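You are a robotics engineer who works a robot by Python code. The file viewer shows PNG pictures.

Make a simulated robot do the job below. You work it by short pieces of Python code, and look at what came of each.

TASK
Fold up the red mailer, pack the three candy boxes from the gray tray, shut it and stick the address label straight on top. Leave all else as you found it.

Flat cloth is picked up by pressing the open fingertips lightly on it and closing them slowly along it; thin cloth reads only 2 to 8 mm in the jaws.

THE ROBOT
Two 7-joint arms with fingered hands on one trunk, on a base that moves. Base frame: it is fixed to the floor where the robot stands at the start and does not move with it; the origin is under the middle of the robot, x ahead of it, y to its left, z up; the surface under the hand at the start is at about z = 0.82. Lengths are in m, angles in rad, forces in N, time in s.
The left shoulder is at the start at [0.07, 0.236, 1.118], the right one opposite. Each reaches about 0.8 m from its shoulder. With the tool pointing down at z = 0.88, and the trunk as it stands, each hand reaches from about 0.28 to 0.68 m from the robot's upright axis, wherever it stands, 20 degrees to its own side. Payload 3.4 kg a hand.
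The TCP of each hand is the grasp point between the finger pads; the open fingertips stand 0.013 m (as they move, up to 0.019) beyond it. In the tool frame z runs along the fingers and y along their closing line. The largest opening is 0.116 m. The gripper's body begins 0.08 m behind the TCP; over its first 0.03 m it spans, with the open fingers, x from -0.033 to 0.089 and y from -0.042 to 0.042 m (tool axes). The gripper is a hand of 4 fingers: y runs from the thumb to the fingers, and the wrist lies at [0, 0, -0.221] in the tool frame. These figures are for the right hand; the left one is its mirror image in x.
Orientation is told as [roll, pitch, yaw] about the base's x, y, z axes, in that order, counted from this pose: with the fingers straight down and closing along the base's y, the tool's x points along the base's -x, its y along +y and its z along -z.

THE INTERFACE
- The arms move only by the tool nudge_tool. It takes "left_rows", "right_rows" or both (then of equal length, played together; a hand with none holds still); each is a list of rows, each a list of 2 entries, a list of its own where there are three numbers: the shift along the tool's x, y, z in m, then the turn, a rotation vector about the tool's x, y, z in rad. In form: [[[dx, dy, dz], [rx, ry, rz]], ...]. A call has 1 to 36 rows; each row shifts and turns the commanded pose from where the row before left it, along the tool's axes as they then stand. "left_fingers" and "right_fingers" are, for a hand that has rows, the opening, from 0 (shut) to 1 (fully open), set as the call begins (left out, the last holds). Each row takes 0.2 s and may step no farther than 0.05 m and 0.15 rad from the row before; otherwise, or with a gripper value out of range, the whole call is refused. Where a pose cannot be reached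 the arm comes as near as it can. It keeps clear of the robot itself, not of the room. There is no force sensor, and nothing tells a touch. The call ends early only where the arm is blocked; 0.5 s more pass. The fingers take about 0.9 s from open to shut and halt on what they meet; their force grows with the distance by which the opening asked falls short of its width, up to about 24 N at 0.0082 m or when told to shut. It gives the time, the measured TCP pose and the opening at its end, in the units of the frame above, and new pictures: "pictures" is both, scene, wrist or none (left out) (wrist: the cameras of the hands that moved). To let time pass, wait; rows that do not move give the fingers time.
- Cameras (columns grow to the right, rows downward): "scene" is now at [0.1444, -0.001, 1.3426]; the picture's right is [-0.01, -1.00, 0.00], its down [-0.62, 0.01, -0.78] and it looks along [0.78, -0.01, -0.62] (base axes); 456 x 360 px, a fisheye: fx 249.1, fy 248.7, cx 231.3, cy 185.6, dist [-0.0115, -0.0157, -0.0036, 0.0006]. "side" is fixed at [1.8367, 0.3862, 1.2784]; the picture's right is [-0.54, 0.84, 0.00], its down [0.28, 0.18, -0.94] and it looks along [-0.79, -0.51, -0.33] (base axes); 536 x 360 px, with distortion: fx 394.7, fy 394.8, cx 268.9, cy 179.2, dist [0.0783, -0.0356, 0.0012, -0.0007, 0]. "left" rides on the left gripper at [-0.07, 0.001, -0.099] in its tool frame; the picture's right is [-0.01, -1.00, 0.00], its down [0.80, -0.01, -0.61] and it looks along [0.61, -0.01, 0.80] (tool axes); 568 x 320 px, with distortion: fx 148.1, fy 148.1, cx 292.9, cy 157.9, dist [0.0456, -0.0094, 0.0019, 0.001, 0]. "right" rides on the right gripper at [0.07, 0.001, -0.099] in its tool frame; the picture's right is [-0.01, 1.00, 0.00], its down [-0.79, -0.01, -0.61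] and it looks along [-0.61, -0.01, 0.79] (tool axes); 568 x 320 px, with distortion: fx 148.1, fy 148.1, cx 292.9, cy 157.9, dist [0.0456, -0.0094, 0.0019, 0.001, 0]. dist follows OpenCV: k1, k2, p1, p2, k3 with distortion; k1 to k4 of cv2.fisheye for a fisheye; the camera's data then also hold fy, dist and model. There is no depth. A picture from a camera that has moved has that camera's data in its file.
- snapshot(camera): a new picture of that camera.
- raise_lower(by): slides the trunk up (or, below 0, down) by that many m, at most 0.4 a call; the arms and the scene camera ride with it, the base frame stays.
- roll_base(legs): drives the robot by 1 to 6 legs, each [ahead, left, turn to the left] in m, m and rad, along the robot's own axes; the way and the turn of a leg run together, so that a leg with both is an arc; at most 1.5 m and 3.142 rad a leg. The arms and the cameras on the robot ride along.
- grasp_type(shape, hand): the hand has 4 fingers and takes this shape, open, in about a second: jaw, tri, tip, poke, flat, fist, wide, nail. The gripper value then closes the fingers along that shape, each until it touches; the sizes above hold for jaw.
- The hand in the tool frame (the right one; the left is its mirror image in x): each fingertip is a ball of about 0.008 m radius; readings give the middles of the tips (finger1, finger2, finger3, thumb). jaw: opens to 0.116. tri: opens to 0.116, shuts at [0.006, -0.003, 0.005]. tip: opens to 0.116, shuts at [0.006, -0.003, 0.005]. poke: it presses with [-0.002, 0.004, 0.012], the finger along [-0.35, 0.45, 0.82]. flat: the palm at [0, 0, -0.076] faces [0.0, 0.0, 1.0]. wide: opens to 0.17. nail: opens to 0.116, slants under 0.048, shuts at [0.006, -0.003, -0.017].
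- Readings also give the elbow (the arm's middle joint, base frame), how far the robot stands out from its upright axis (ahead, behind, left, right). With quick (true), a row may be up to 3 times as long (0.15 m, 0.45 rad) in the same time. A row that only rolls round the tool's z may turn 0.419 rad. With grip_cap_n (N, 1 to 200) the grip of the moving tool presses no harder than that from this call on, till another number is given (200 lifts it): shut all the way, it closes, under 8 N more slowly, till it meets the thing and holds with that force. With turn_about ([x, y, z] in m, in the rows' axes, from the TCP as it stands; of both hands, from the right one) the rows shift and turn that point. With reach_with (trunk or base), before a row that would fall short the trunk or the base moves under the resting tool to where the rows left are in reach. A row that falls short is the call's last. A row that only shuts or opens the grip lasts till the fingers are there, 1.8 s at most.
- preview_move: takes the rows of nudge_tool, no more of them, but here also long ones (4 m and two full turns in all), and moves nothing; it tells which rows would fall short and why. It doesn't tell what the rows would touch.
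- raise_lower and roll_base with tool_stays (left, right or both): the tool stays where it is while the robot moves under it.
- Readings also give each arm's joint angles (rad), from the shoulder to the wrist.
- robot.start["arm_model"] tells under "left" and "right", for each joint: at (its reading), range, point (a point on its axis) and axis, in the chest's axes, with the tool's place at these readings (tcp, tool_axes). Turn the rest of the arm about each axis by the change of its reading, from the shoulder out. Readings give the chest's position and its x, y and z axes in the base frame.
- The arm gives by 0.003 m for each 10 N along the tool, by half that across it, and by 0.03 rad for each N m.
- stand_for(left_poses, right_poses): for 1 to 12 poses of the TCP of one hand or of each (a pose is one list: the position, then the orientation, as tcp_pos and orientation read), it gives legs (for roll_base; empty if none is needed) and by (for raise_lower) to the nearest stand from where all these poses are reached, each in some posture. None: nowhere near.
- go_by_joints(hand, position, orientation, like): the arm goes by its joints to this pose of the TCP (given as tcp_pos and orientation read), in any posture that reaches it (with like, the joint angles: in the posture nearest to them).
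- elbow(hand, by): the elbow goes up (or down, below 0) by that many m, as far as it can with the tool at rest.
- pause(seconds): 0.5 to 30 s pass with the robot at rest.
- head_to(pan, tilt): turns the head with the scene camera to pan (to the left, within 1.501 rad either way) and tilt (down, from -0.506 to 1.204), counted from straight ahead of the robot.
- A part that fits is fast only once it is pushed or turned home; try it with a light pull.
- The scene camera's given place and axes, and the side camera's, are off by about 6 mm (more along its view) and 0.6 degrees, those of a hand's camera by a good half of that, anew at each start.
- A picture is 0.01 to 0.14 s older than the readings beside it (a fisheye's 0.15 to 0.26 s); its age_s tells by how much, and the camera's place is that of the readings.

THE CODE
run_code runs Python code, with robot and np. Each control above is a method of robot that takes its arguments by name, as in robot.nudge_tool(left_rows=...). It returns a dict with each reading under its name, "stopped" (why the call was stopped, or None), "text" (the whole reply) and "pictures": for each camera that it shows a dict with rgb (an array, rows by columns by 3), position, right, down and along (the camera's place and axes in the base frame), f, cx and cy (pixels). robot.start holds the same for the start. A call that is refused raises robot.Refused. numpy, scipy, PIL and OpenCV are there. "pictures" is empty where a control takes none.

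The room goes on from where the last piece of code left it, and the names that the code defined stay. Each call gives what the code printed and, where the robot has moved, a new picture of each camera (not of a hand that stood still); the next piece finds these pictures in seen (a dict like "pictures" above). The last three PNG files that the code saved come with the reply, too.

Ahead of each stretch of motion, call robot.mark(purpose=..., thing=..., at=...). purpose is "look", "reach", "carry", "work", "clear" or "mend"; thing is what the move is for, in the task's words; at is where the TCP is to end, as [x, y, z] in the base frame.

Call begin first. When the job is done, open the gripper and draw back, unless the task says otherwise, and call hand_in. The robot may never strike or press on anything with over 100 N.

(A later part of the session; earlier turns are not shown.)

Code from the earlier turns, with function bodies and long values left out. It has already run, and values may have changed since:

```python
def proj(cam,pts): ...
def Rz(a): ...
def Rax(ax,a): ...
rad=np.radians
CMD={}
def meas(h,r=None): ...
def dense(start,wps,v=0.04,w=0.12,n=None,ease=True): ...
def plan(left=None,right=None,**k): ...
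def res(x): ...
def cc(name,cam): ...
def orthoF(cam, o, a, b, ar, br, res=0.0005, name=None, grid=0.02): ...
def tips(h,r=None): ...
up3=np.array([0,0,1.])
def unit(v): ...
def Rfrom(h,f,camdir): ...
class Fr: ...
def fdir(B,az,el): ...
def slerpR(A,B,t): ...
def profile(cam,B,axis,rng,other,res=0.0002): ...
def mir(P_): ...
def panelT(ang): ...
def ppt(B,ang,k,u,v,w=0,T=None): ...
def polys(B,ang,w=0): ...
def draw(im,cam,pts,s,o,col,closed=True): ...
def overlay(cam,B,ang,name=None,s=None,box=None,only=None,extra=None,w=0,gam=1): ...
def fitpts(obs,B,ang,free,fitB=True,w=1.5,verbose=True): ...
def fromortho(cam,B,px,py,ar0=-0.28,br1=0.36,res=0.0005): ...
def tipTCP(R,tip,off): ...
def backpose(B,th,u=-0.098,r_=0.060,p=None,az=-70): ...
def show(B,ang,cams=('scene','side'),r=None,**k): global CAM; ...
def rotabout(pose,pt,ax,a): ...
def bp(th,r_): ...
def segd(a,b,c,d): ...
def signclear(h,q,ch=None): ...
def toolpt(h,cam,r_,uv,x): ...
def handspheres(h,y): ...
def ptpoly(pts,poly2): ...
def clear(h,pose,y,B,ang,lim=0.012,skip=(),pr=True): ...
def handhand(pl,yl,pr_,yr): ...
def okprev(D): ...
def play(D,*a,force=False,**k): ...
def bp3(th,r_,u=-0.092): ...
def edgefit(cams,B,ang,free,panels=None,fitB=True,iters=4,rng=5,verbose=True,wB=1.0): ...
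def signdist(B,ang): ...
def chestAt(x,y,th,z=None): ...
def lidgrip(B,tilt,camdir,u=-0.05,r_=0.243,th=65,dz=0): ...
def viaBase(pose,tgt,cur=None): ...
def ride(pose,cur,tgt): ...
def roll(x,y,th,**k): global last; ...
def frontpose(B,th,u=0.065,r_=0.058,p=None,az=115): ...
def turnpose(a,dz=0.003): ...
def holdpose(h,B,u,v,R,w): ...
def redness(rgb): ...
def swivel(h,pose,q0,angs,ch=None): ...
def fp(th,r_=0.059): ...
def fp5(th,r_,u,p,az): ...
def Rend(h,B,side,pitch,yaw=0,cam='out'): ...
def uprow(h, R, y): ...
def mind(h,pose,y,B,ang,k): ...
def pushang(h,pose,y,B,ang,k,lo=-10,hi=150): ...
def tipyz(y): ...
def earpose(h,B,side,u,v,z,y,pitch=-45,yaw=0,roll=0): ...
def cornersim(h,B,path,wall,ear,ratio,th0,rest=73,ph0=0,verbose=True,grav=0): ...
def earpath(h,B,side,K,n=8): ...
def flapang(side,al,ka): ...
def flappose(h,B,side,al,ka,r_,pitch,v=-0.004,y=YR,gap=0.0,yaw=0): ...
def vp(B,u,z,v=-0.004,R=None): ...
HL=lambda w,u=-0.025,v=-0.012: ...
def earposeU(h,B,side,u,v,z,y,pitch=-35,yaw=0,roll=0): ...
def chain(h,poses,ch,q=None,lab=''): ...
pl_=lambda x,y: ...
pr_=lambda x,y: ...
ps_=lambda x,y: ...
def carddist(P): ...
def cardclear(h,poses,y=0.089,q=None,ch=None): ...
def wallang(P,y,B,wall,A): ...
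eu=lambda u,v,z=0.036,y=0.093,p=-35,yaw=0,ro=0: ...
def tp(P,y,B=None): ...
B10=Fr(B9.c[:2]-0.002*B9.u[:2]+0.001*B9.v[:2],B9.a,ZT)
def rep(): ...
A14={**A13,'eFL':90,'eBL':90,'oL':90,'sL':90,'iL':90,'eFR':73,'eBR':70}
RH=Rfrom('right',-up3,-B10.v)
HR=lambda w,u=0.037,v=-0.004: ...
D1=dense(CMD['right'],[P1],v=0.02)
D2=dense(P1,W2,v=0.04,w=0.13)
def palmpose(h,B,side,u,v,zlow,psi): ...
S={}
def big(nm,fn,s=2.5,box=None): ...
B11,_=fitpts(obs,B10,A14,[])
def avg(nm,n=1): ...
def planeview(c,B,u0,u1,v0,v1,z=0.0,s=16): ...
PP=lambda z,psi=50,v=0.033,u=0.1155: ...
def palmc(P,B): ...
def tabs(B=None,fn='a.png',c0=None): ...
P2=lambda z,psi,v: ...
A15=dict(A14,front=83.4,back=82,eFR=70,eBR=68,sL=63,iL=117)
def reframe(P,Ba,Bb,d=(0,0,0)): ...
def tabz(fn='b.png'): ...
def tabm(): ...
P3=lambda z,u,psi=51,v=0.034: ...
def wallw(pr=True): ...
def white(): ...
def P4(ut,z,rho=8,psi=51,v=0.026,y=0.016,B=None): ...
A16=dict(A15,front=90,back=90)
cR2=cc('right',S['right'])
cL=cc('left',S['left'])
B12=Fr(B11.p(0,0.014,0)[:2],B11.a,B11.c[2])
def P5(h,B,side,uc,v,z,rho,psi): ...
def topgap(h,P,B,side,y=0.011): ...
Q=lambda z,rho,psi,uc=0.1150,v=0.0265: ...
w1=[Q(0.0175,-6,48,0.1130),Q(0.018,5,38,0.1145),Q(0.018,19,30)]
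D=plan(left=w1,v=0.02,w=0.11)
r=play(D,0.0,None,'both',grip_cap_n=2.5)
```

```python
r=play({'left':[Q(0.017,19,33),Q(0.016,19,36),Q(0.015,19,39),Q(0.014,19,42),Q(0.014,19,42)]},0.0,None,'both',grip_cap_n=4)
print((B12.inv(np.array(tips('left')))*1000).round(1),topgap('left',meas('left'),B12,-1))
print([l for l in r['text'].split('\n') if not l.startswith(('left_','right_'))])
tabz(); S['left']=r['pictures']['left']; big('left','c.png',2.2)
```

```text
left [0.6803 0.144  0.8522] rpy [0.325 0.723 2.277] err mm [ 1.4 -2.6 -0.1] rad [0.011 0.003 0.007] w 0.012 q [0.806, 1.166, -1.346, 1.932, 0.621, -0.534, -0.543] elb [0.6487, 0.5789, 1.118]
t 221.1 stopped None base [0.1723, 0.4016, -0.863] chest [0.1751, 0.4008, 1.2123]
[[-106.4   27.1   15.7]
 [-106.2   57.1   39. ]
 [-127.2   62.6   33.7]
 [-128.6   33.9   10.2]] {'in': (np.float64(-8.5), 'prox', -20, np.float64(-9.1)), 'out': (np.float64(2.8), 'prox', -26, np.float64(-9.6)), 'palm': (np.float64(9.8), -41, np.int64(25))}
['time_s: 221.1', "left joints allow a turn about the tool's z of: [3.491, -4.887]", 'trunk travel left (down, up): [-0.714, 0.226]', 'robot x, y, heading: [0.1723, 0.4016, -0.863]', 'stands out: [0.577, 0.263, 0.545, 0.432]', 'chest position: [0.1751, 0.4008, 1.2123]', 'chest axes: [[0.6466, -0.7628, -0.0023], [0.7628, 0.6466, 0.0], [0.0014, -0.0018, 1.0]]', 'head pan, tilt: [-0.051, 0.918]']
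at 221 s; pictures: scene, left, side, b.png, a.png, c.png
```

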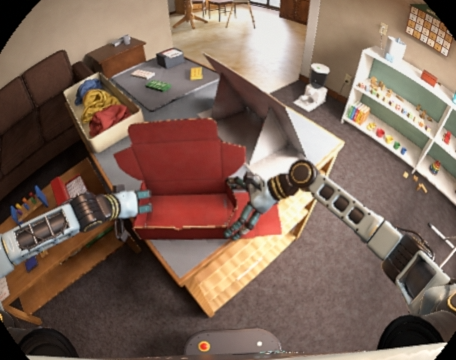

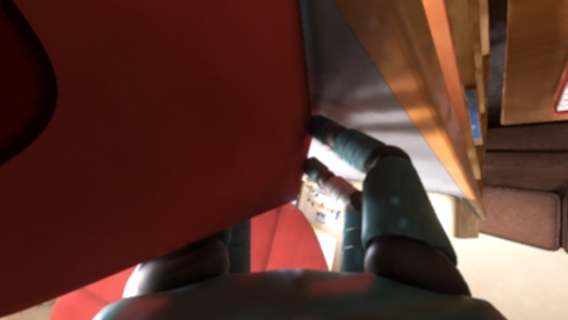

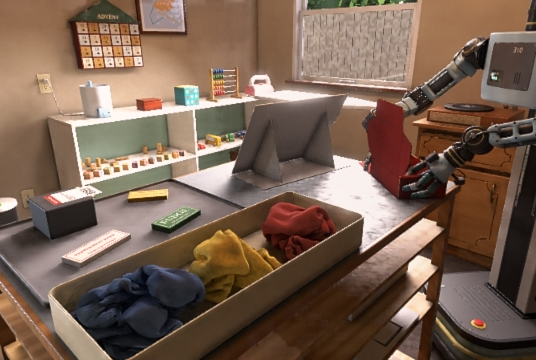

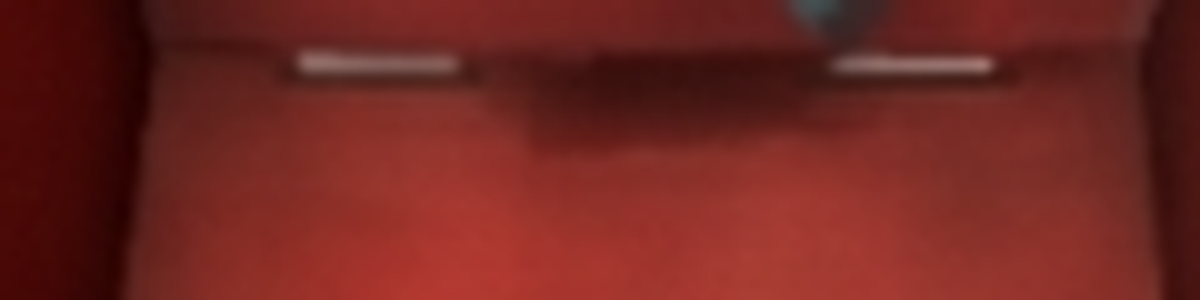

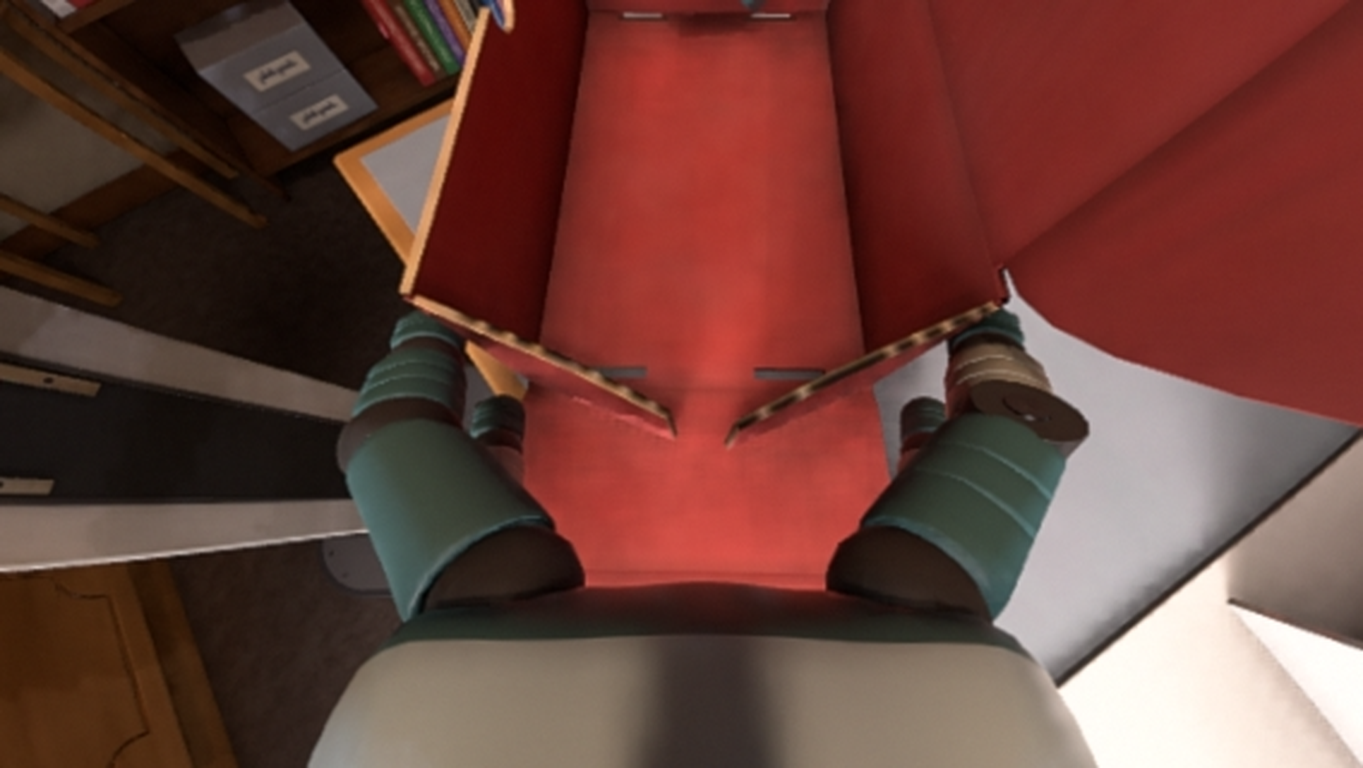

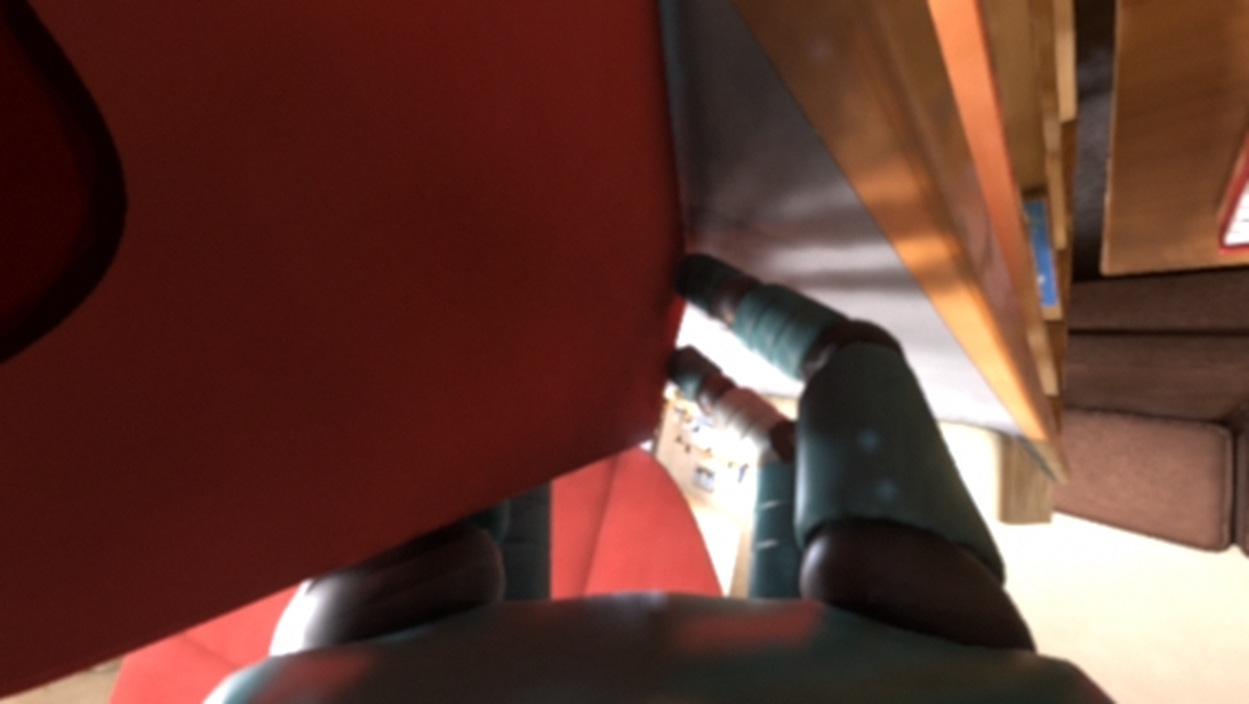

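```python
cR2=cc('right',S['right']); big('right','a.png',5,(150,0,440,200))
obs=[(cR2,'floor',(112.5,23,1.5),(314.8,155.4)),(cR2,'floor',(112.5,53,1.5),(343.5,155.6)),(cR2,'floor',(112.5,-23,1.5),(269.2,155.2)),
     (cR2,'floor',(-110.5,-38,1.5),(267.8,9.3)),(cR2,'floor',(-110.5,38,1.5),(321,9.2))]
B13,_=fitpts(obs,B12,A16,[]); print(B12.inv(B13.c)*1000, (B13.inv(np.array(tips('left')))*1000).round(1))
RH13=Rz(B13.a-B10.a)@RH
H13=lambda w,u=0.040,v=-0.004:(B13.p(u,v,w+0.013),RH13)
A17=dict(A15,front=84,back=83)
fw=[reframe(P,B10,B13) for P in D1[1:]+D2[:15]]
wps=fw[:3]+fw[5:]+[H13(0.045),H13(0.012)]
Df=dense(CMD['right'],wps,v=0.04,w=0.135)+[H13(0.0),H13(-0.006),H13(-0.010)]
print(len(Df))
for i,P in enumerate(Df):
    print(i,(B13.inv(P[0])*1000).round(0),end=''); clear('right',P,0.09 if i<5 else 0.06,B13,A17,lim=0.008)
print(cardclear('right',Df,0.093))
U=lambda zl,roll=5,uc=0.116,v=0.002,psi=60:0
def P6(h,B,side,uc,v,z,psi,roll):
    R0=Rax(B.u,rad(psi))@Rfrom(h,-up3,-B.v); cs=1 if h=='right' else -1
    R=Rax(R0[:,2],rad(roll))@R0
    if (-cs*R[:,0])@B.u*side*np.sign(roll+1e-9)<0: R=Rax(R0[:,2],-rad(roll))@R0
    return (B.p(side*uc,v,z)-R@np.array([cs*0.019,0,0.003]),R)
Pu=P6('left',B13,-1,0.116,0.004,0.052,60,5)
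clear('left',Pu,0.011,B13,A17); print(handhand(Pu,0.012,H13(0),0.06),handhand(P6('left',B13,-1,0.116,0.004,0.040,60,5),0.012,H13(0),0.06),handhand(CMD['left'],0.012,H13(0),0.06))
```

```text
c [0.5681 0.1018 0.8235] a -140.64 {} res [[-0.5, 0.4], [0.4, 0.5], [0.3, 0.1], [0.0, -1.0], [-0.2, -0.8]]
[-2.42722817  1.16521559  0.        ] [[-104.4   24.1   15.7]
 [-104.7   54.2   39. ]
 [-125.8   59.3   33.7]
 [-126.7   30.6   10.2]]
21
0 [135.  -2.  28.]   right 
1 [162.  -7.  37.]   right 
2 [166. -15.  50.]   right 
3 [166. -20.  64.]   right 
4 [165. -25.  74.]   right 
5 [161. -27.  83.]   right eBR: tipb+ 7
6 [155. -28.  92.]   right 
7 [147. -27. 100.]   right 
8 [137. -26. 107.]   right 
9 [126. -24. 112.]   right 
10 [114. -23. 115.]   right 
11 [101. -21. 115.]   right 
12 [ 84. -18. 113.]   right 
13 [ 65. -14. 109.]   right 
14 [ 50. -10. 104.]   right 
15 [42. -6. 86.]   right 
16 [40. -4. 44.]   right 
17 [40. -4. 25.]   right 
18 [40. -4. 13.]   right floor: tipc+ 0, tipc- 0, tipb+ 0, tipb- 0 | table: tipc+ 3, tipc- 3, tipb+ 3, tipb- 3
19 [40. -4.  7.]   right floor: tipc+ -6, tipc- -6, tipb+ -6, tipb- -6 | table: tipc+ -3, tipc- -3, tipb+ -3, tipb- -3
20 [40. -4.  3.]   right floor: tipc+ -9, tipc- -9, tipb+ -9, tipb- -9 | table: tipc+ -7, tipc- -7, tipb+ -7, tipb- -7
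[75, 73, 85, 86, 76, 65, 57, 56, 64, 78, 97, 115, 133, 150, 164, 170, 161, 155, 153, 152, 151]
   left eBL: tipc+ 2, tipc- 3, distc+ 8, distc- 10 | eFL: tipc- 7, tipc+ 7, distc- 8, distc+ 8 | oL: tipc- -2, distc- 2, tipc+ 5, distc+ 9 | sL: tipb+ 7, tipc- 8, distc- 8, distc+ 9 | iL: tipc+ -2, distc+ 2, tipc- 5, tipb+ 7
(0.037, 'distc+', 'distc+') (0.035, 'distc+', 'distc+') (0.047, 'distc+', 'distc+')
at 221 s; pictures: a.png
```

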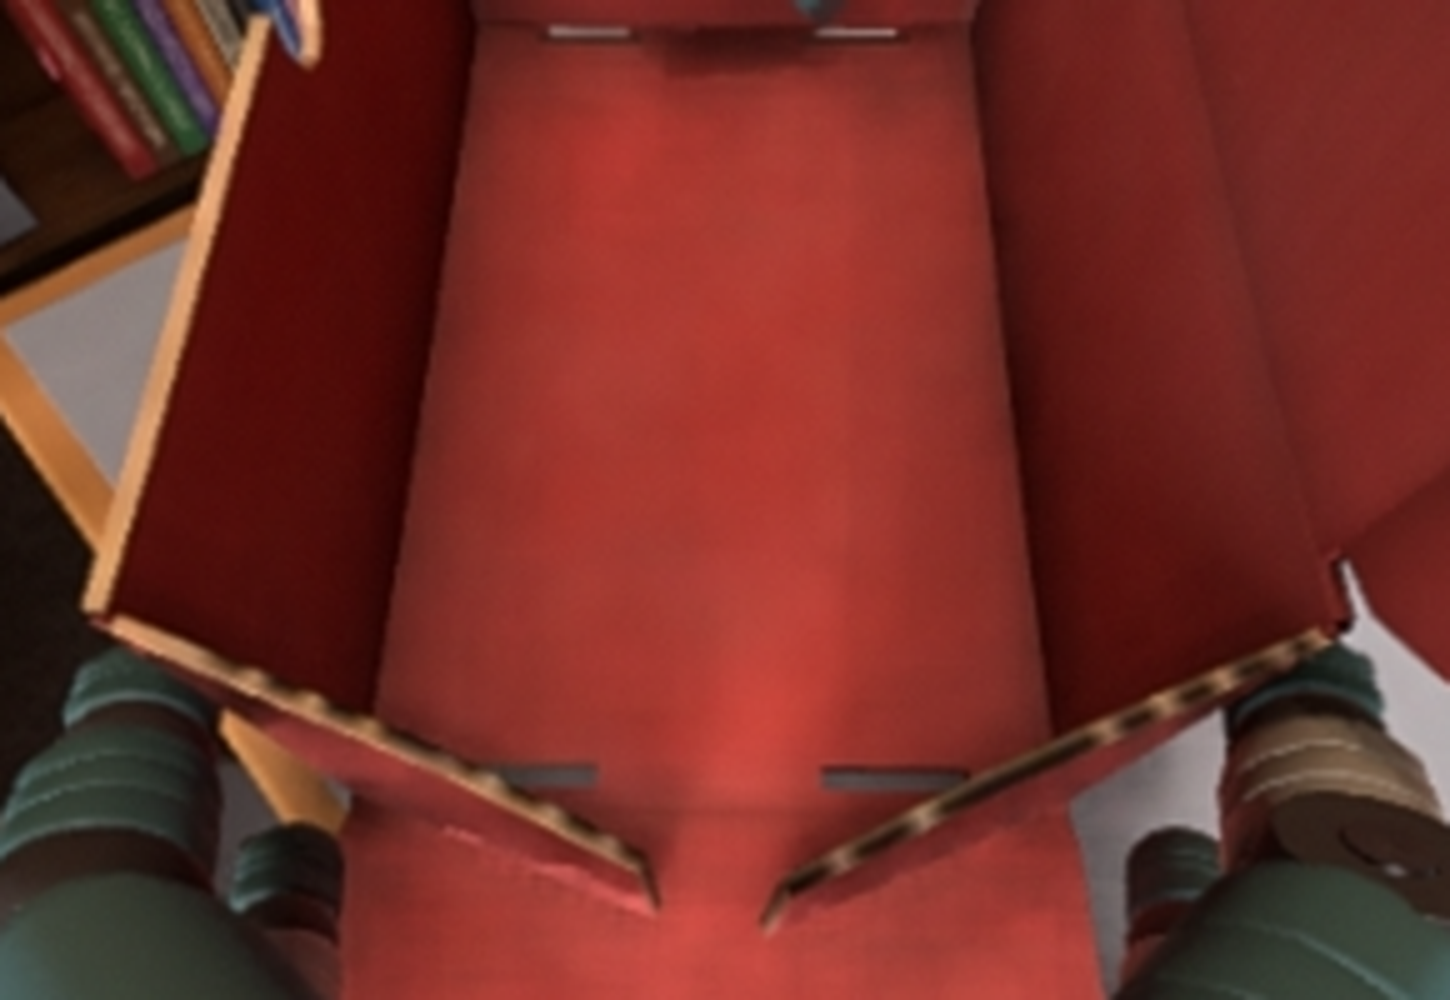

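```python
H13=lambda w,u=0.026,v=-0.004:(B13.p(u,v,w+0.013),RH13)
wps=fw[:3]+fw[5:-1]+[H13(0.085,0.035),H13(0.045),H13(0.012)]
Df=dense(CMD['right'],wps,v=0.04,w=0.135)+[H13(0.0),H13(-0.006),H13(-0.010)]
robot.mark(purpose='mend',thing='red mailer',at=Df[-1][0].round(3).tolist())
r=play({'right':Df[:3]},None,0.95,None,quiet=True)
r=play({'right':Df[3:]},None,(0.12-0.016)/0.17,'both')
S['right']=r['pictures']['right']; cR=cc('right',S['right']); big('right','a.png',2.4)
tabs(B13,'b.png')
for q in [(-112.5,-53,1.5),(-112.5,-23,1.5),(112.5,-53,1.5),(112.5,-23,1.5)]: print(q,proj(cR,ppt(B13,A14,'floor',*q)).round(1))
```

```text
right [0.5454 0.0855 0.8338] rpy [ 0.    -0.003 -0.885] err mm [-0.  -2.9  7.3] rad [-0.002 -0.002 -0.001] w 0.1032 q [1.145, -0.129, -1.466, 0.944, 1.133, -1.447, -0.476] elb [0.2425, 0.0498, 1.0989]
t 226.2 stopped None base [0.1723, 0.4016, -0.863] chest [0.1753, 0.4014, 1.2125]
[(-116.9, 126, 48), (-116.4, 131, 61), (-116.0, 154, 94), (-115.6, 188, 138), (-115.1, 212, 169), (-114.7, 207, 170), (-114.2, 176, 142), (-113.8, 131, 98), (-113.3, 88, 55), (-112.9, 56, 23), (-112.4, 43, 9), (-112.0, 50, 11), (-111.6, 69, 23), (-111.1, 91, 36), (-110.7, 107, 44), (-110.2, 116, 46), (-109.8, 119, 45), (-109.3, 121, 44), (-108.9, 123, 43), (-108.4, 124, 43), (-108.0, 125, 44), (-107.6, 127, 44), (-107.1, 127, 45), (-106.7, 128, 45), (-106.2, 129, 45)]
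(-112.5, -53, 1.5) [506.7  79.7]
(-112.5, -23, 1.5) [473.  122.7]
(112.5, -53, 1.5) [166.6  84.7]
(112.5, -23, 1.5) [187.1 125.7]
at 226 s; pictures: scene, right, side, a.png, b.png
```

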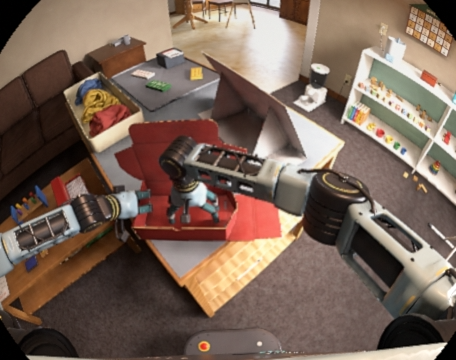

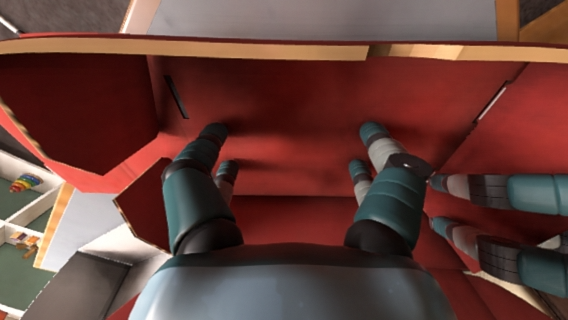

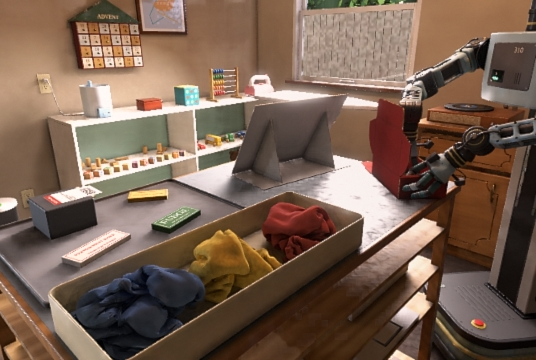

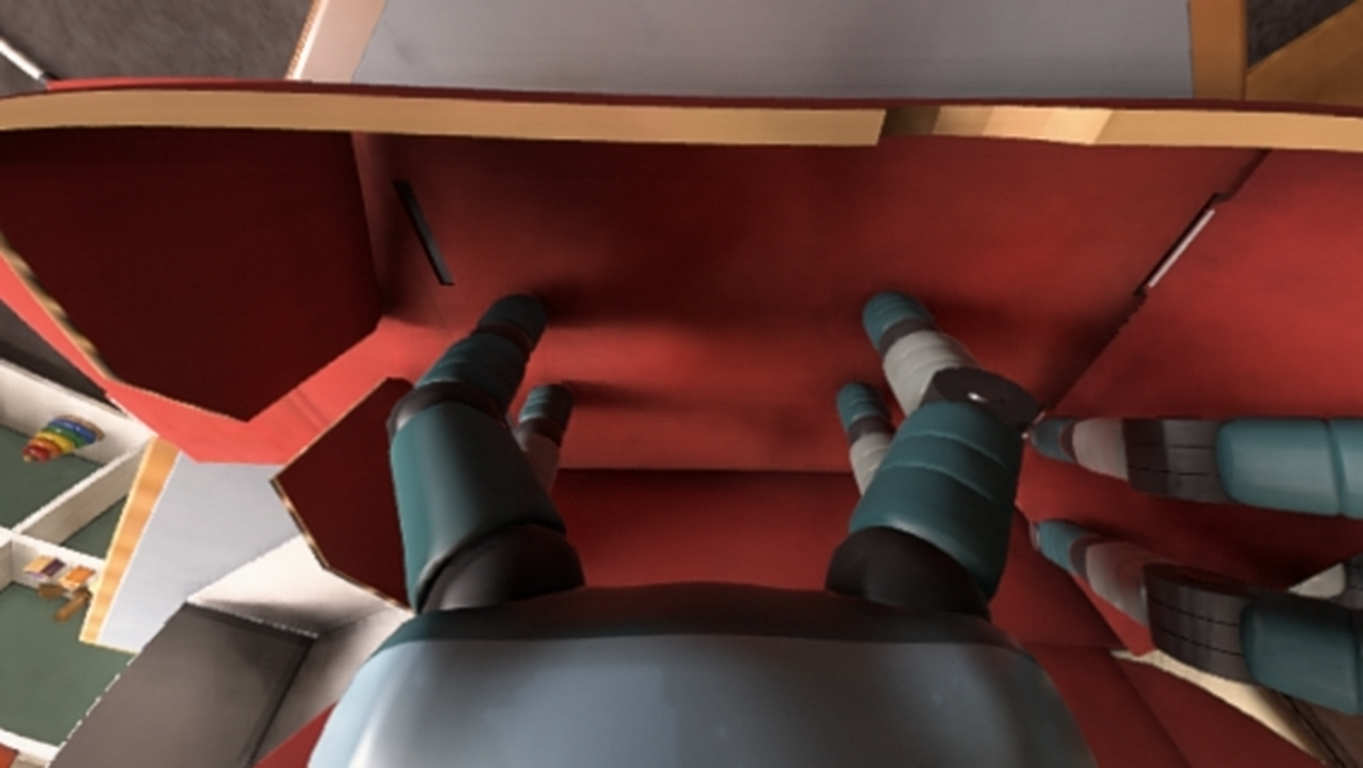

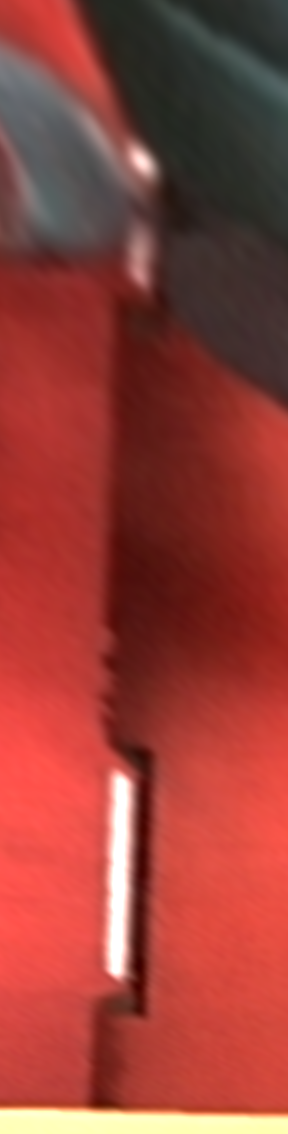

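```python
U=lambda z,roll=5,uc=0.1168,v=0.004,psi=60: P6('left',B13,-1,uc,v,z,psi,roll)
wm=P5('left',B13,-1,0.1165,0.016,0.034,8,48)
D=plan(left=[wm,U(0.049,1),U(0.055,5)],v=0.012,w=0.1)
print(len(D['left']))
robot.mark(purpose='work',thing='red mailer left wall tabs',at=U(0.038)[0].round(3).tolist())
r=play(D,0.0,None,'both',grip_cap_n=3)
print((B13.inv(np.array(tips('left')))*1000).round(1))
tabs(B13,'b.png'); big('right','a.png',4,(330,0,568,320)); S['left']=r['pictures']['left']; big('left','c.png',2.2)
```

```text
7
left [0.6652 0.167  0.8967] rpy [0.147 1.052 2.429] err mm [-1.4 -1.5  0.3] rad [-0.006 -0.01   0.   ] w 0.0121 q [0.574, 1.138, -1.274, 2.206, -0.248, -1.026, 0.079] elb [0.6342, 0.5913, 1.0944]
t 228.1 stopped None base [0.1723, 0.4016, -0.863] chest [0.1748, 0.4022, 1.2106]
[[ -99.3    6.7   54.8]
 [-113.2   23.    88.1]
 [-129.1   22.4   87.3]
 [-128.7    5.3   53.5]]
[(-116.9, 175, 54), (-116.4, 175, 54), (-116.0, 175, 55), (-115.6, 175, 55), (-115.1, 175, 54), (-114.7, 175, 54), (-114.2, 175, 54), (-113.8, 175, 54), (-113.3, 175, 54), (-112.9, 174, 54), (-112.4, 174, 54), (-112.0, 174, 54), (-111.6, 174, 54), (-111.1, 173, 54), (-110.7, 173, 54), (-110.2, 173, 54), (-109.8, 173, 54), (-109.3, 173, 54), (-108.9, 172, 54), (-108.4, 172, 54), (-108.0, 172, 54), (-107.6, 171, 54), (-107.1, 171, 54), (-106.7, 170, 54), (-106.2, 170, 54)]
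at 228 s; pictures: scene, left, side, b.png, a.png, c.png
```

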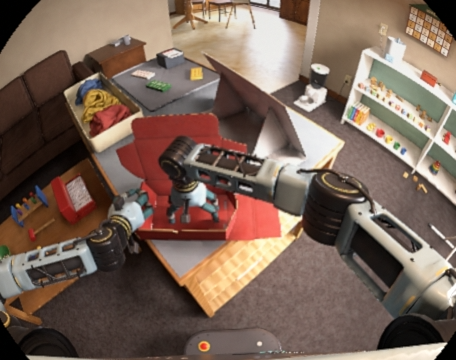

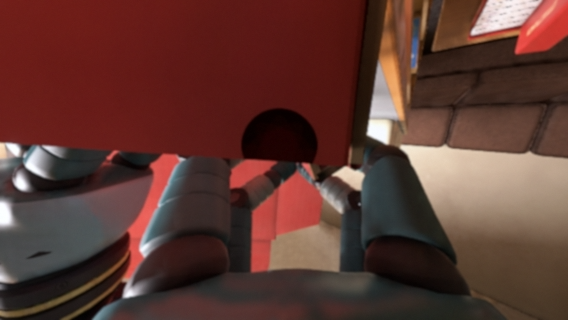

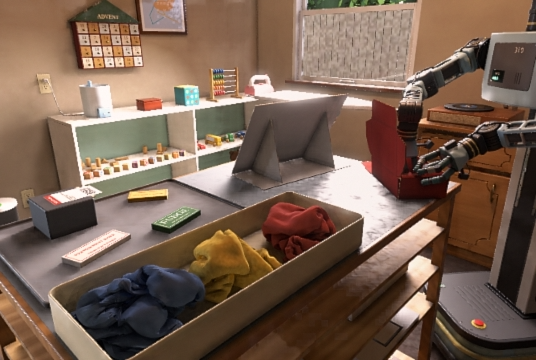

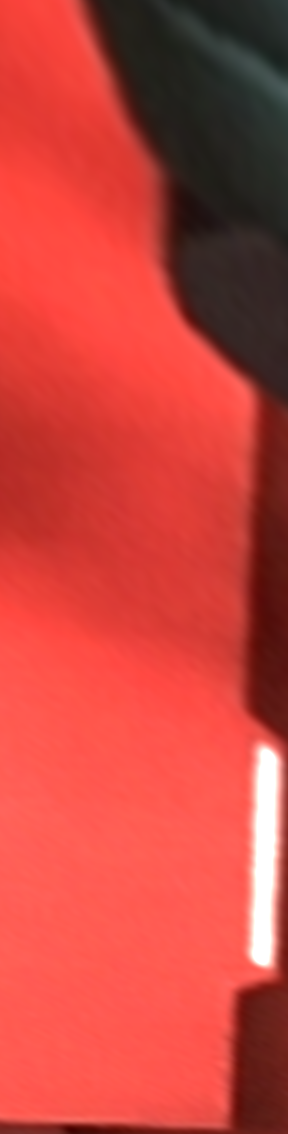

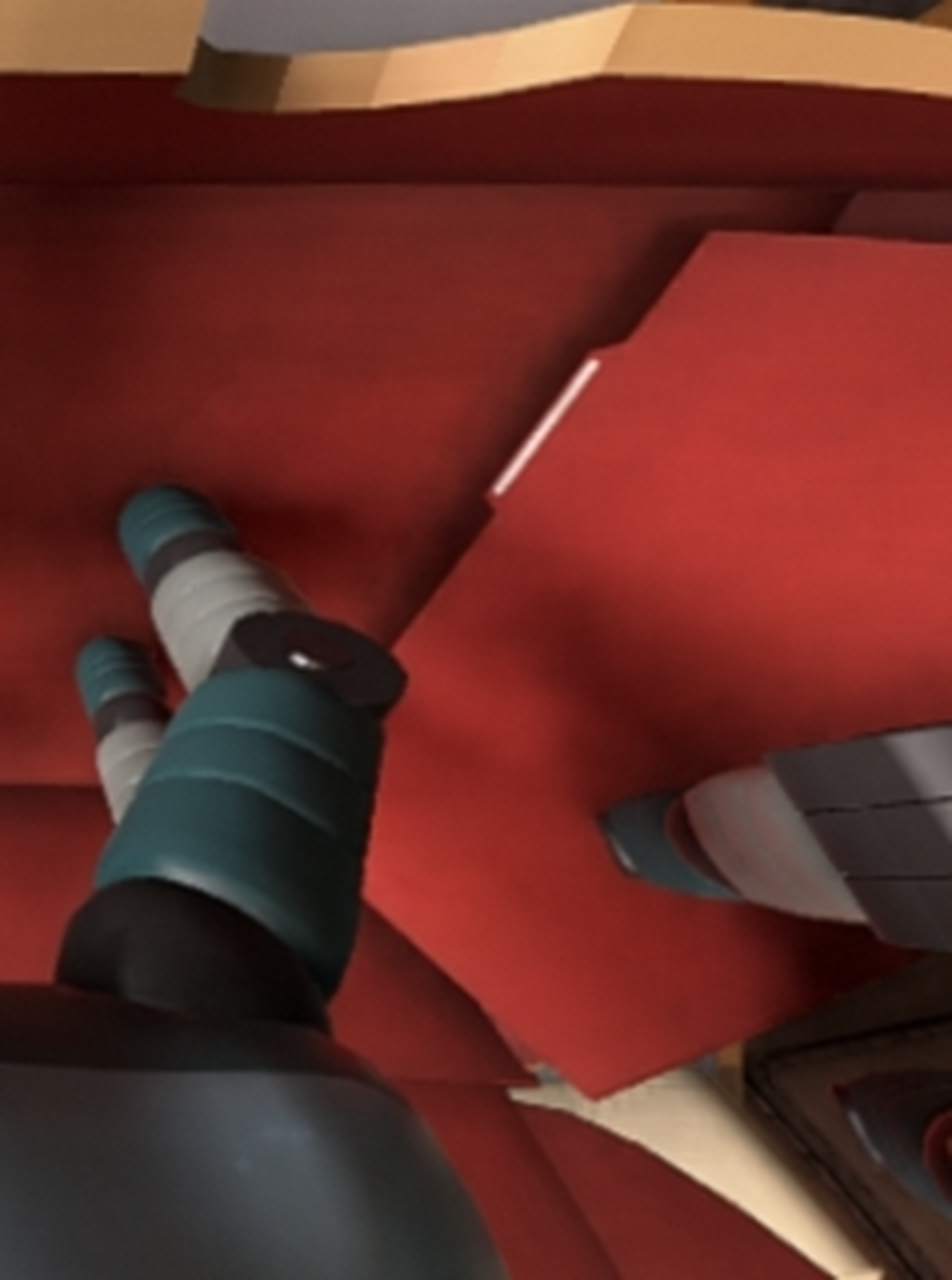

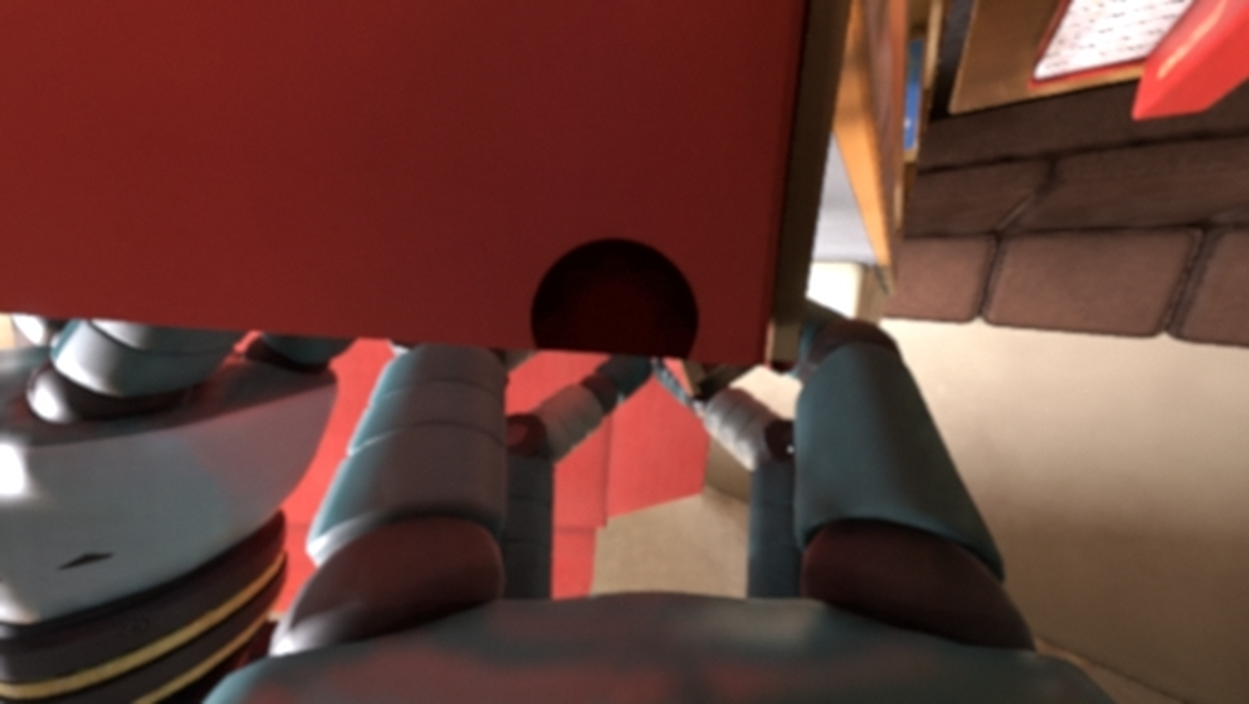

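```python
r=play({'left':[U(0.052),U(0.049),U(0.048),U(0.048),U(0.048)]},0.0,None,'both',grip_cap_n=16)
print((B13.inv(np.array(tips('left')))*1000).round(1))
tabs(B13,'b.png'); big('right','a.png',4,(330,0,568,320)); S['left']=r['pictures']['left']; big('left','c.png',2.2)
```

```text
left [0.6662 0.1666 0.8919] rpy [0.145 1.056 2.428] err mm [-0.4 -1.9  2.5] rad [-0.008 -0.013  0.001] w 0.0106 q [0.565, 1.131, -1.276, 2.192, -0.265, -1.021, 0.086] elb [0.6334, 0.5901, 1.0945]
t 229.4 stopped None base [0.1724, 0.4016, -0.863] chest [0.175, 0.4024, 1.2106]
[[-104.9    5.5   50.9]
 [-116.3   23.    84.4]
 [-126.8   23.8   82.8]
 [-125.6    4.5   51. ]]
[(-116.9, 112, 43), (-116.4, 119, 58), (-116.0, 142, 90), (-115.6, 172, 128), (-115.1, 190, 152), (-114.7, 182, 148), (-114.2, 152, 120), (-113.8, 111, 80), (-113.3, 74, 44), (-112.9, 49, 19), (-112.4, 39, 8), (-112.0, 43, 10), (-111.6, 55, 18), (-111.1, 67, 24), (-110.7, 75, 27), (-110.2, 79, 27), (-109.8, 81, 26), (-109.3, 83, 26), (-108.9, 85, 26), (-108.4, 86, 27), (-108.0, 88, 27), (-107.6, 90, 28), (-107.1, 92, 29), (-106.7, 94, 30), (-106.2, 96, 30)]
at 229 s; pictures: scene, left, side, b.png, a.png, c.png
```

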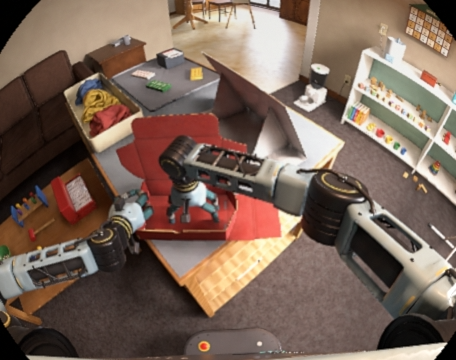

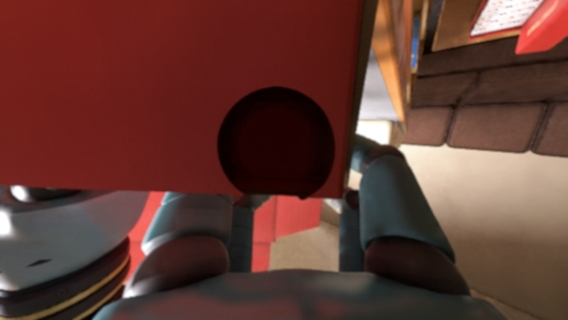

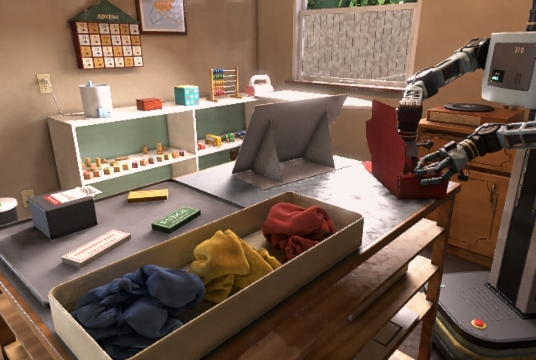

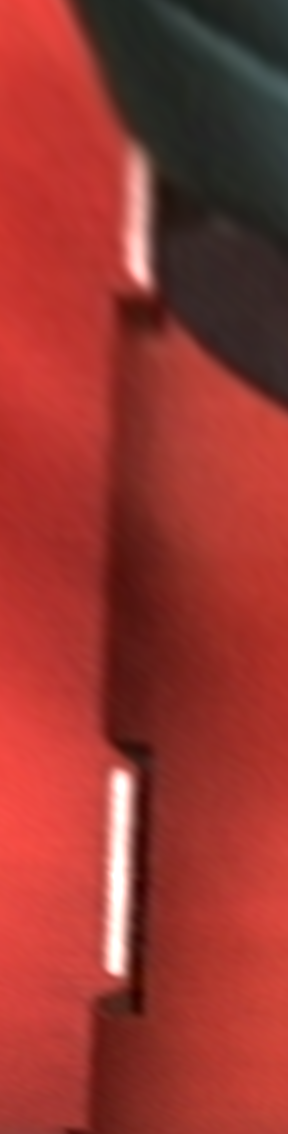

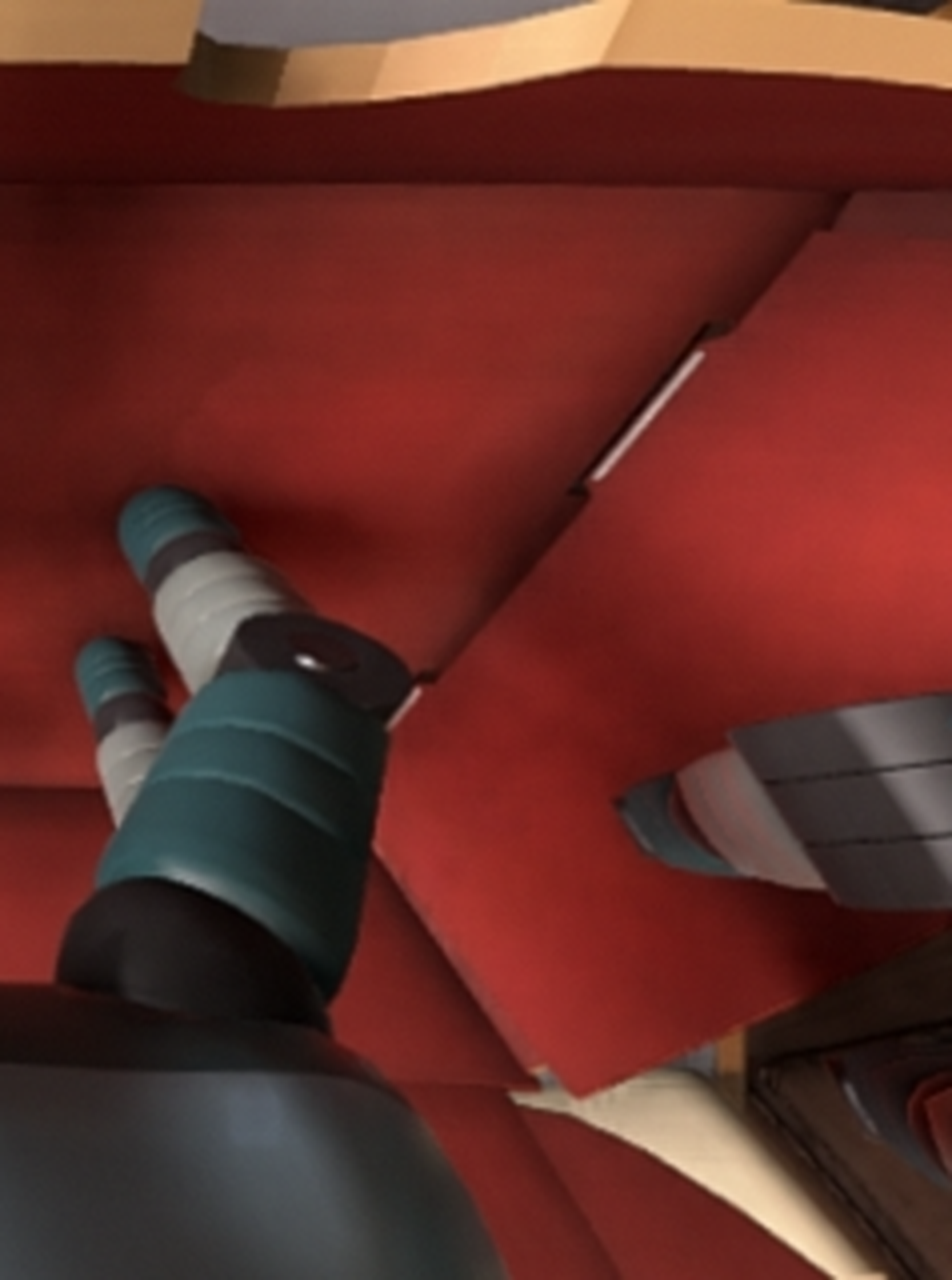

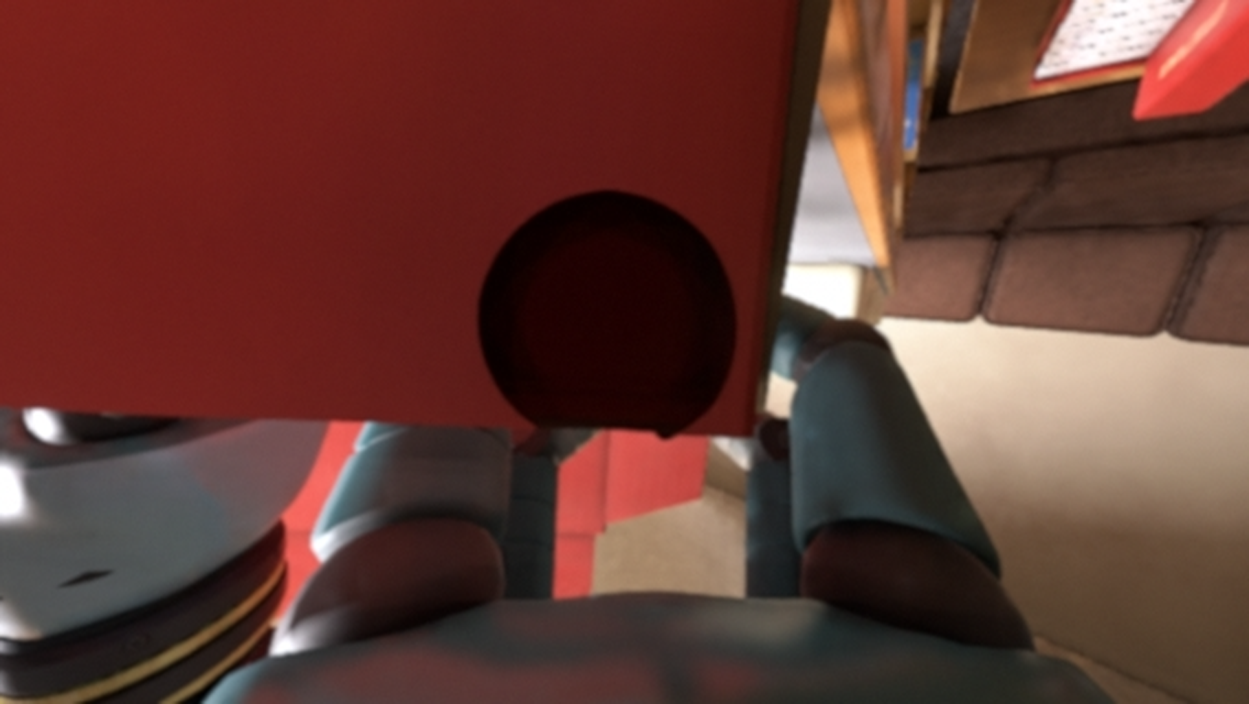

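```python
r=play({'left':[U(0.046,2),U(0.042,1.5),U(0.038,1.5),U(0.034,1.5),U(0.033,1.5)]},0.0,None,'both',grip_cap_n=9)
print((B13.inv(np.array(tips('left')))*1000).round(1))
print([l for l in r['text'].split('\n') if not l.startswith(('left_','right_'))])
tabs(B13,'b.png'); big('right','a.png',4,(330,0,568,320)); S['left']=r['pictures']['left']; big('left','c.png',2.2)
```

```text
left [0.6648 0.1656 0.8855] rpy [0.05  1.07  2.314] err mm [-0.9 -2.1 11.1] rad [-0.019 -0.014 -0.   ] w 0.0102 q [0.56, 1.115, -1.29, 2.166, -0.298, -1.009, 0.052] elb [0.6309, 0.5902, 1.0891]
t 231.0 stopped None base [0.1723, 0.4016, -0.863] chest [0.1726, 0.4034, 1.2112]
[[-104.2    5.2   43.9]
 [-113.5   22.7   78.1]
 [-125.    23.5   77.2]
 [-126.3    5.7   44. ]]
['time_s: 231.0', "left joints allow a turn about the tool's z of: [3.665, -4.712]", 'trunk travel left (down, up): [-0.714, 0.226]', 'robot x, y, heading: [0.1723, 0.4016, -0.863]', 'stands out: [0.527, 0.263, 0.537, 0.295]', 'chest position: [0.1726, 0.4034, 1.2112]', 'chest axes: [[0.6466, -0.7628, 0.0014], [0.7628, 0.6466, 0.0002], [-0.0011, 0.001, 1.0]]', 'head pan, tilt: [-0.051, 0.918]']
[(-116.9, 122, 40), (-116.4, 121, 40), (-116.0, 120, 40), (-115.6, 119, 40), (-115.1, 117, 40), (-114.7, 115, 40), (-114.2, 112, 39), (-113.8, 107, 37), (-113.3, 103, 40), (-112.9, 110, 54), (-112.4, 131, 83), (-112.0, 158, 117), (-111.6, 171, 136), (-111.1, 160, 128), (-110.7, 129, 98), (-110.2, 94, 61), (-109.8, 67, 31), (-109.3, 58, 18), (-108.9, 63, 19), (-108.4, 71, 23), (-108.0, 76, 25), (-107.6, 78, 24), (-107.1, 80, 25), (-106.7, 81, 25), (-106.2, 82, 25)]
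at 231 s; pictures: scene, right, left, side, b.png, a.png, c.png
```

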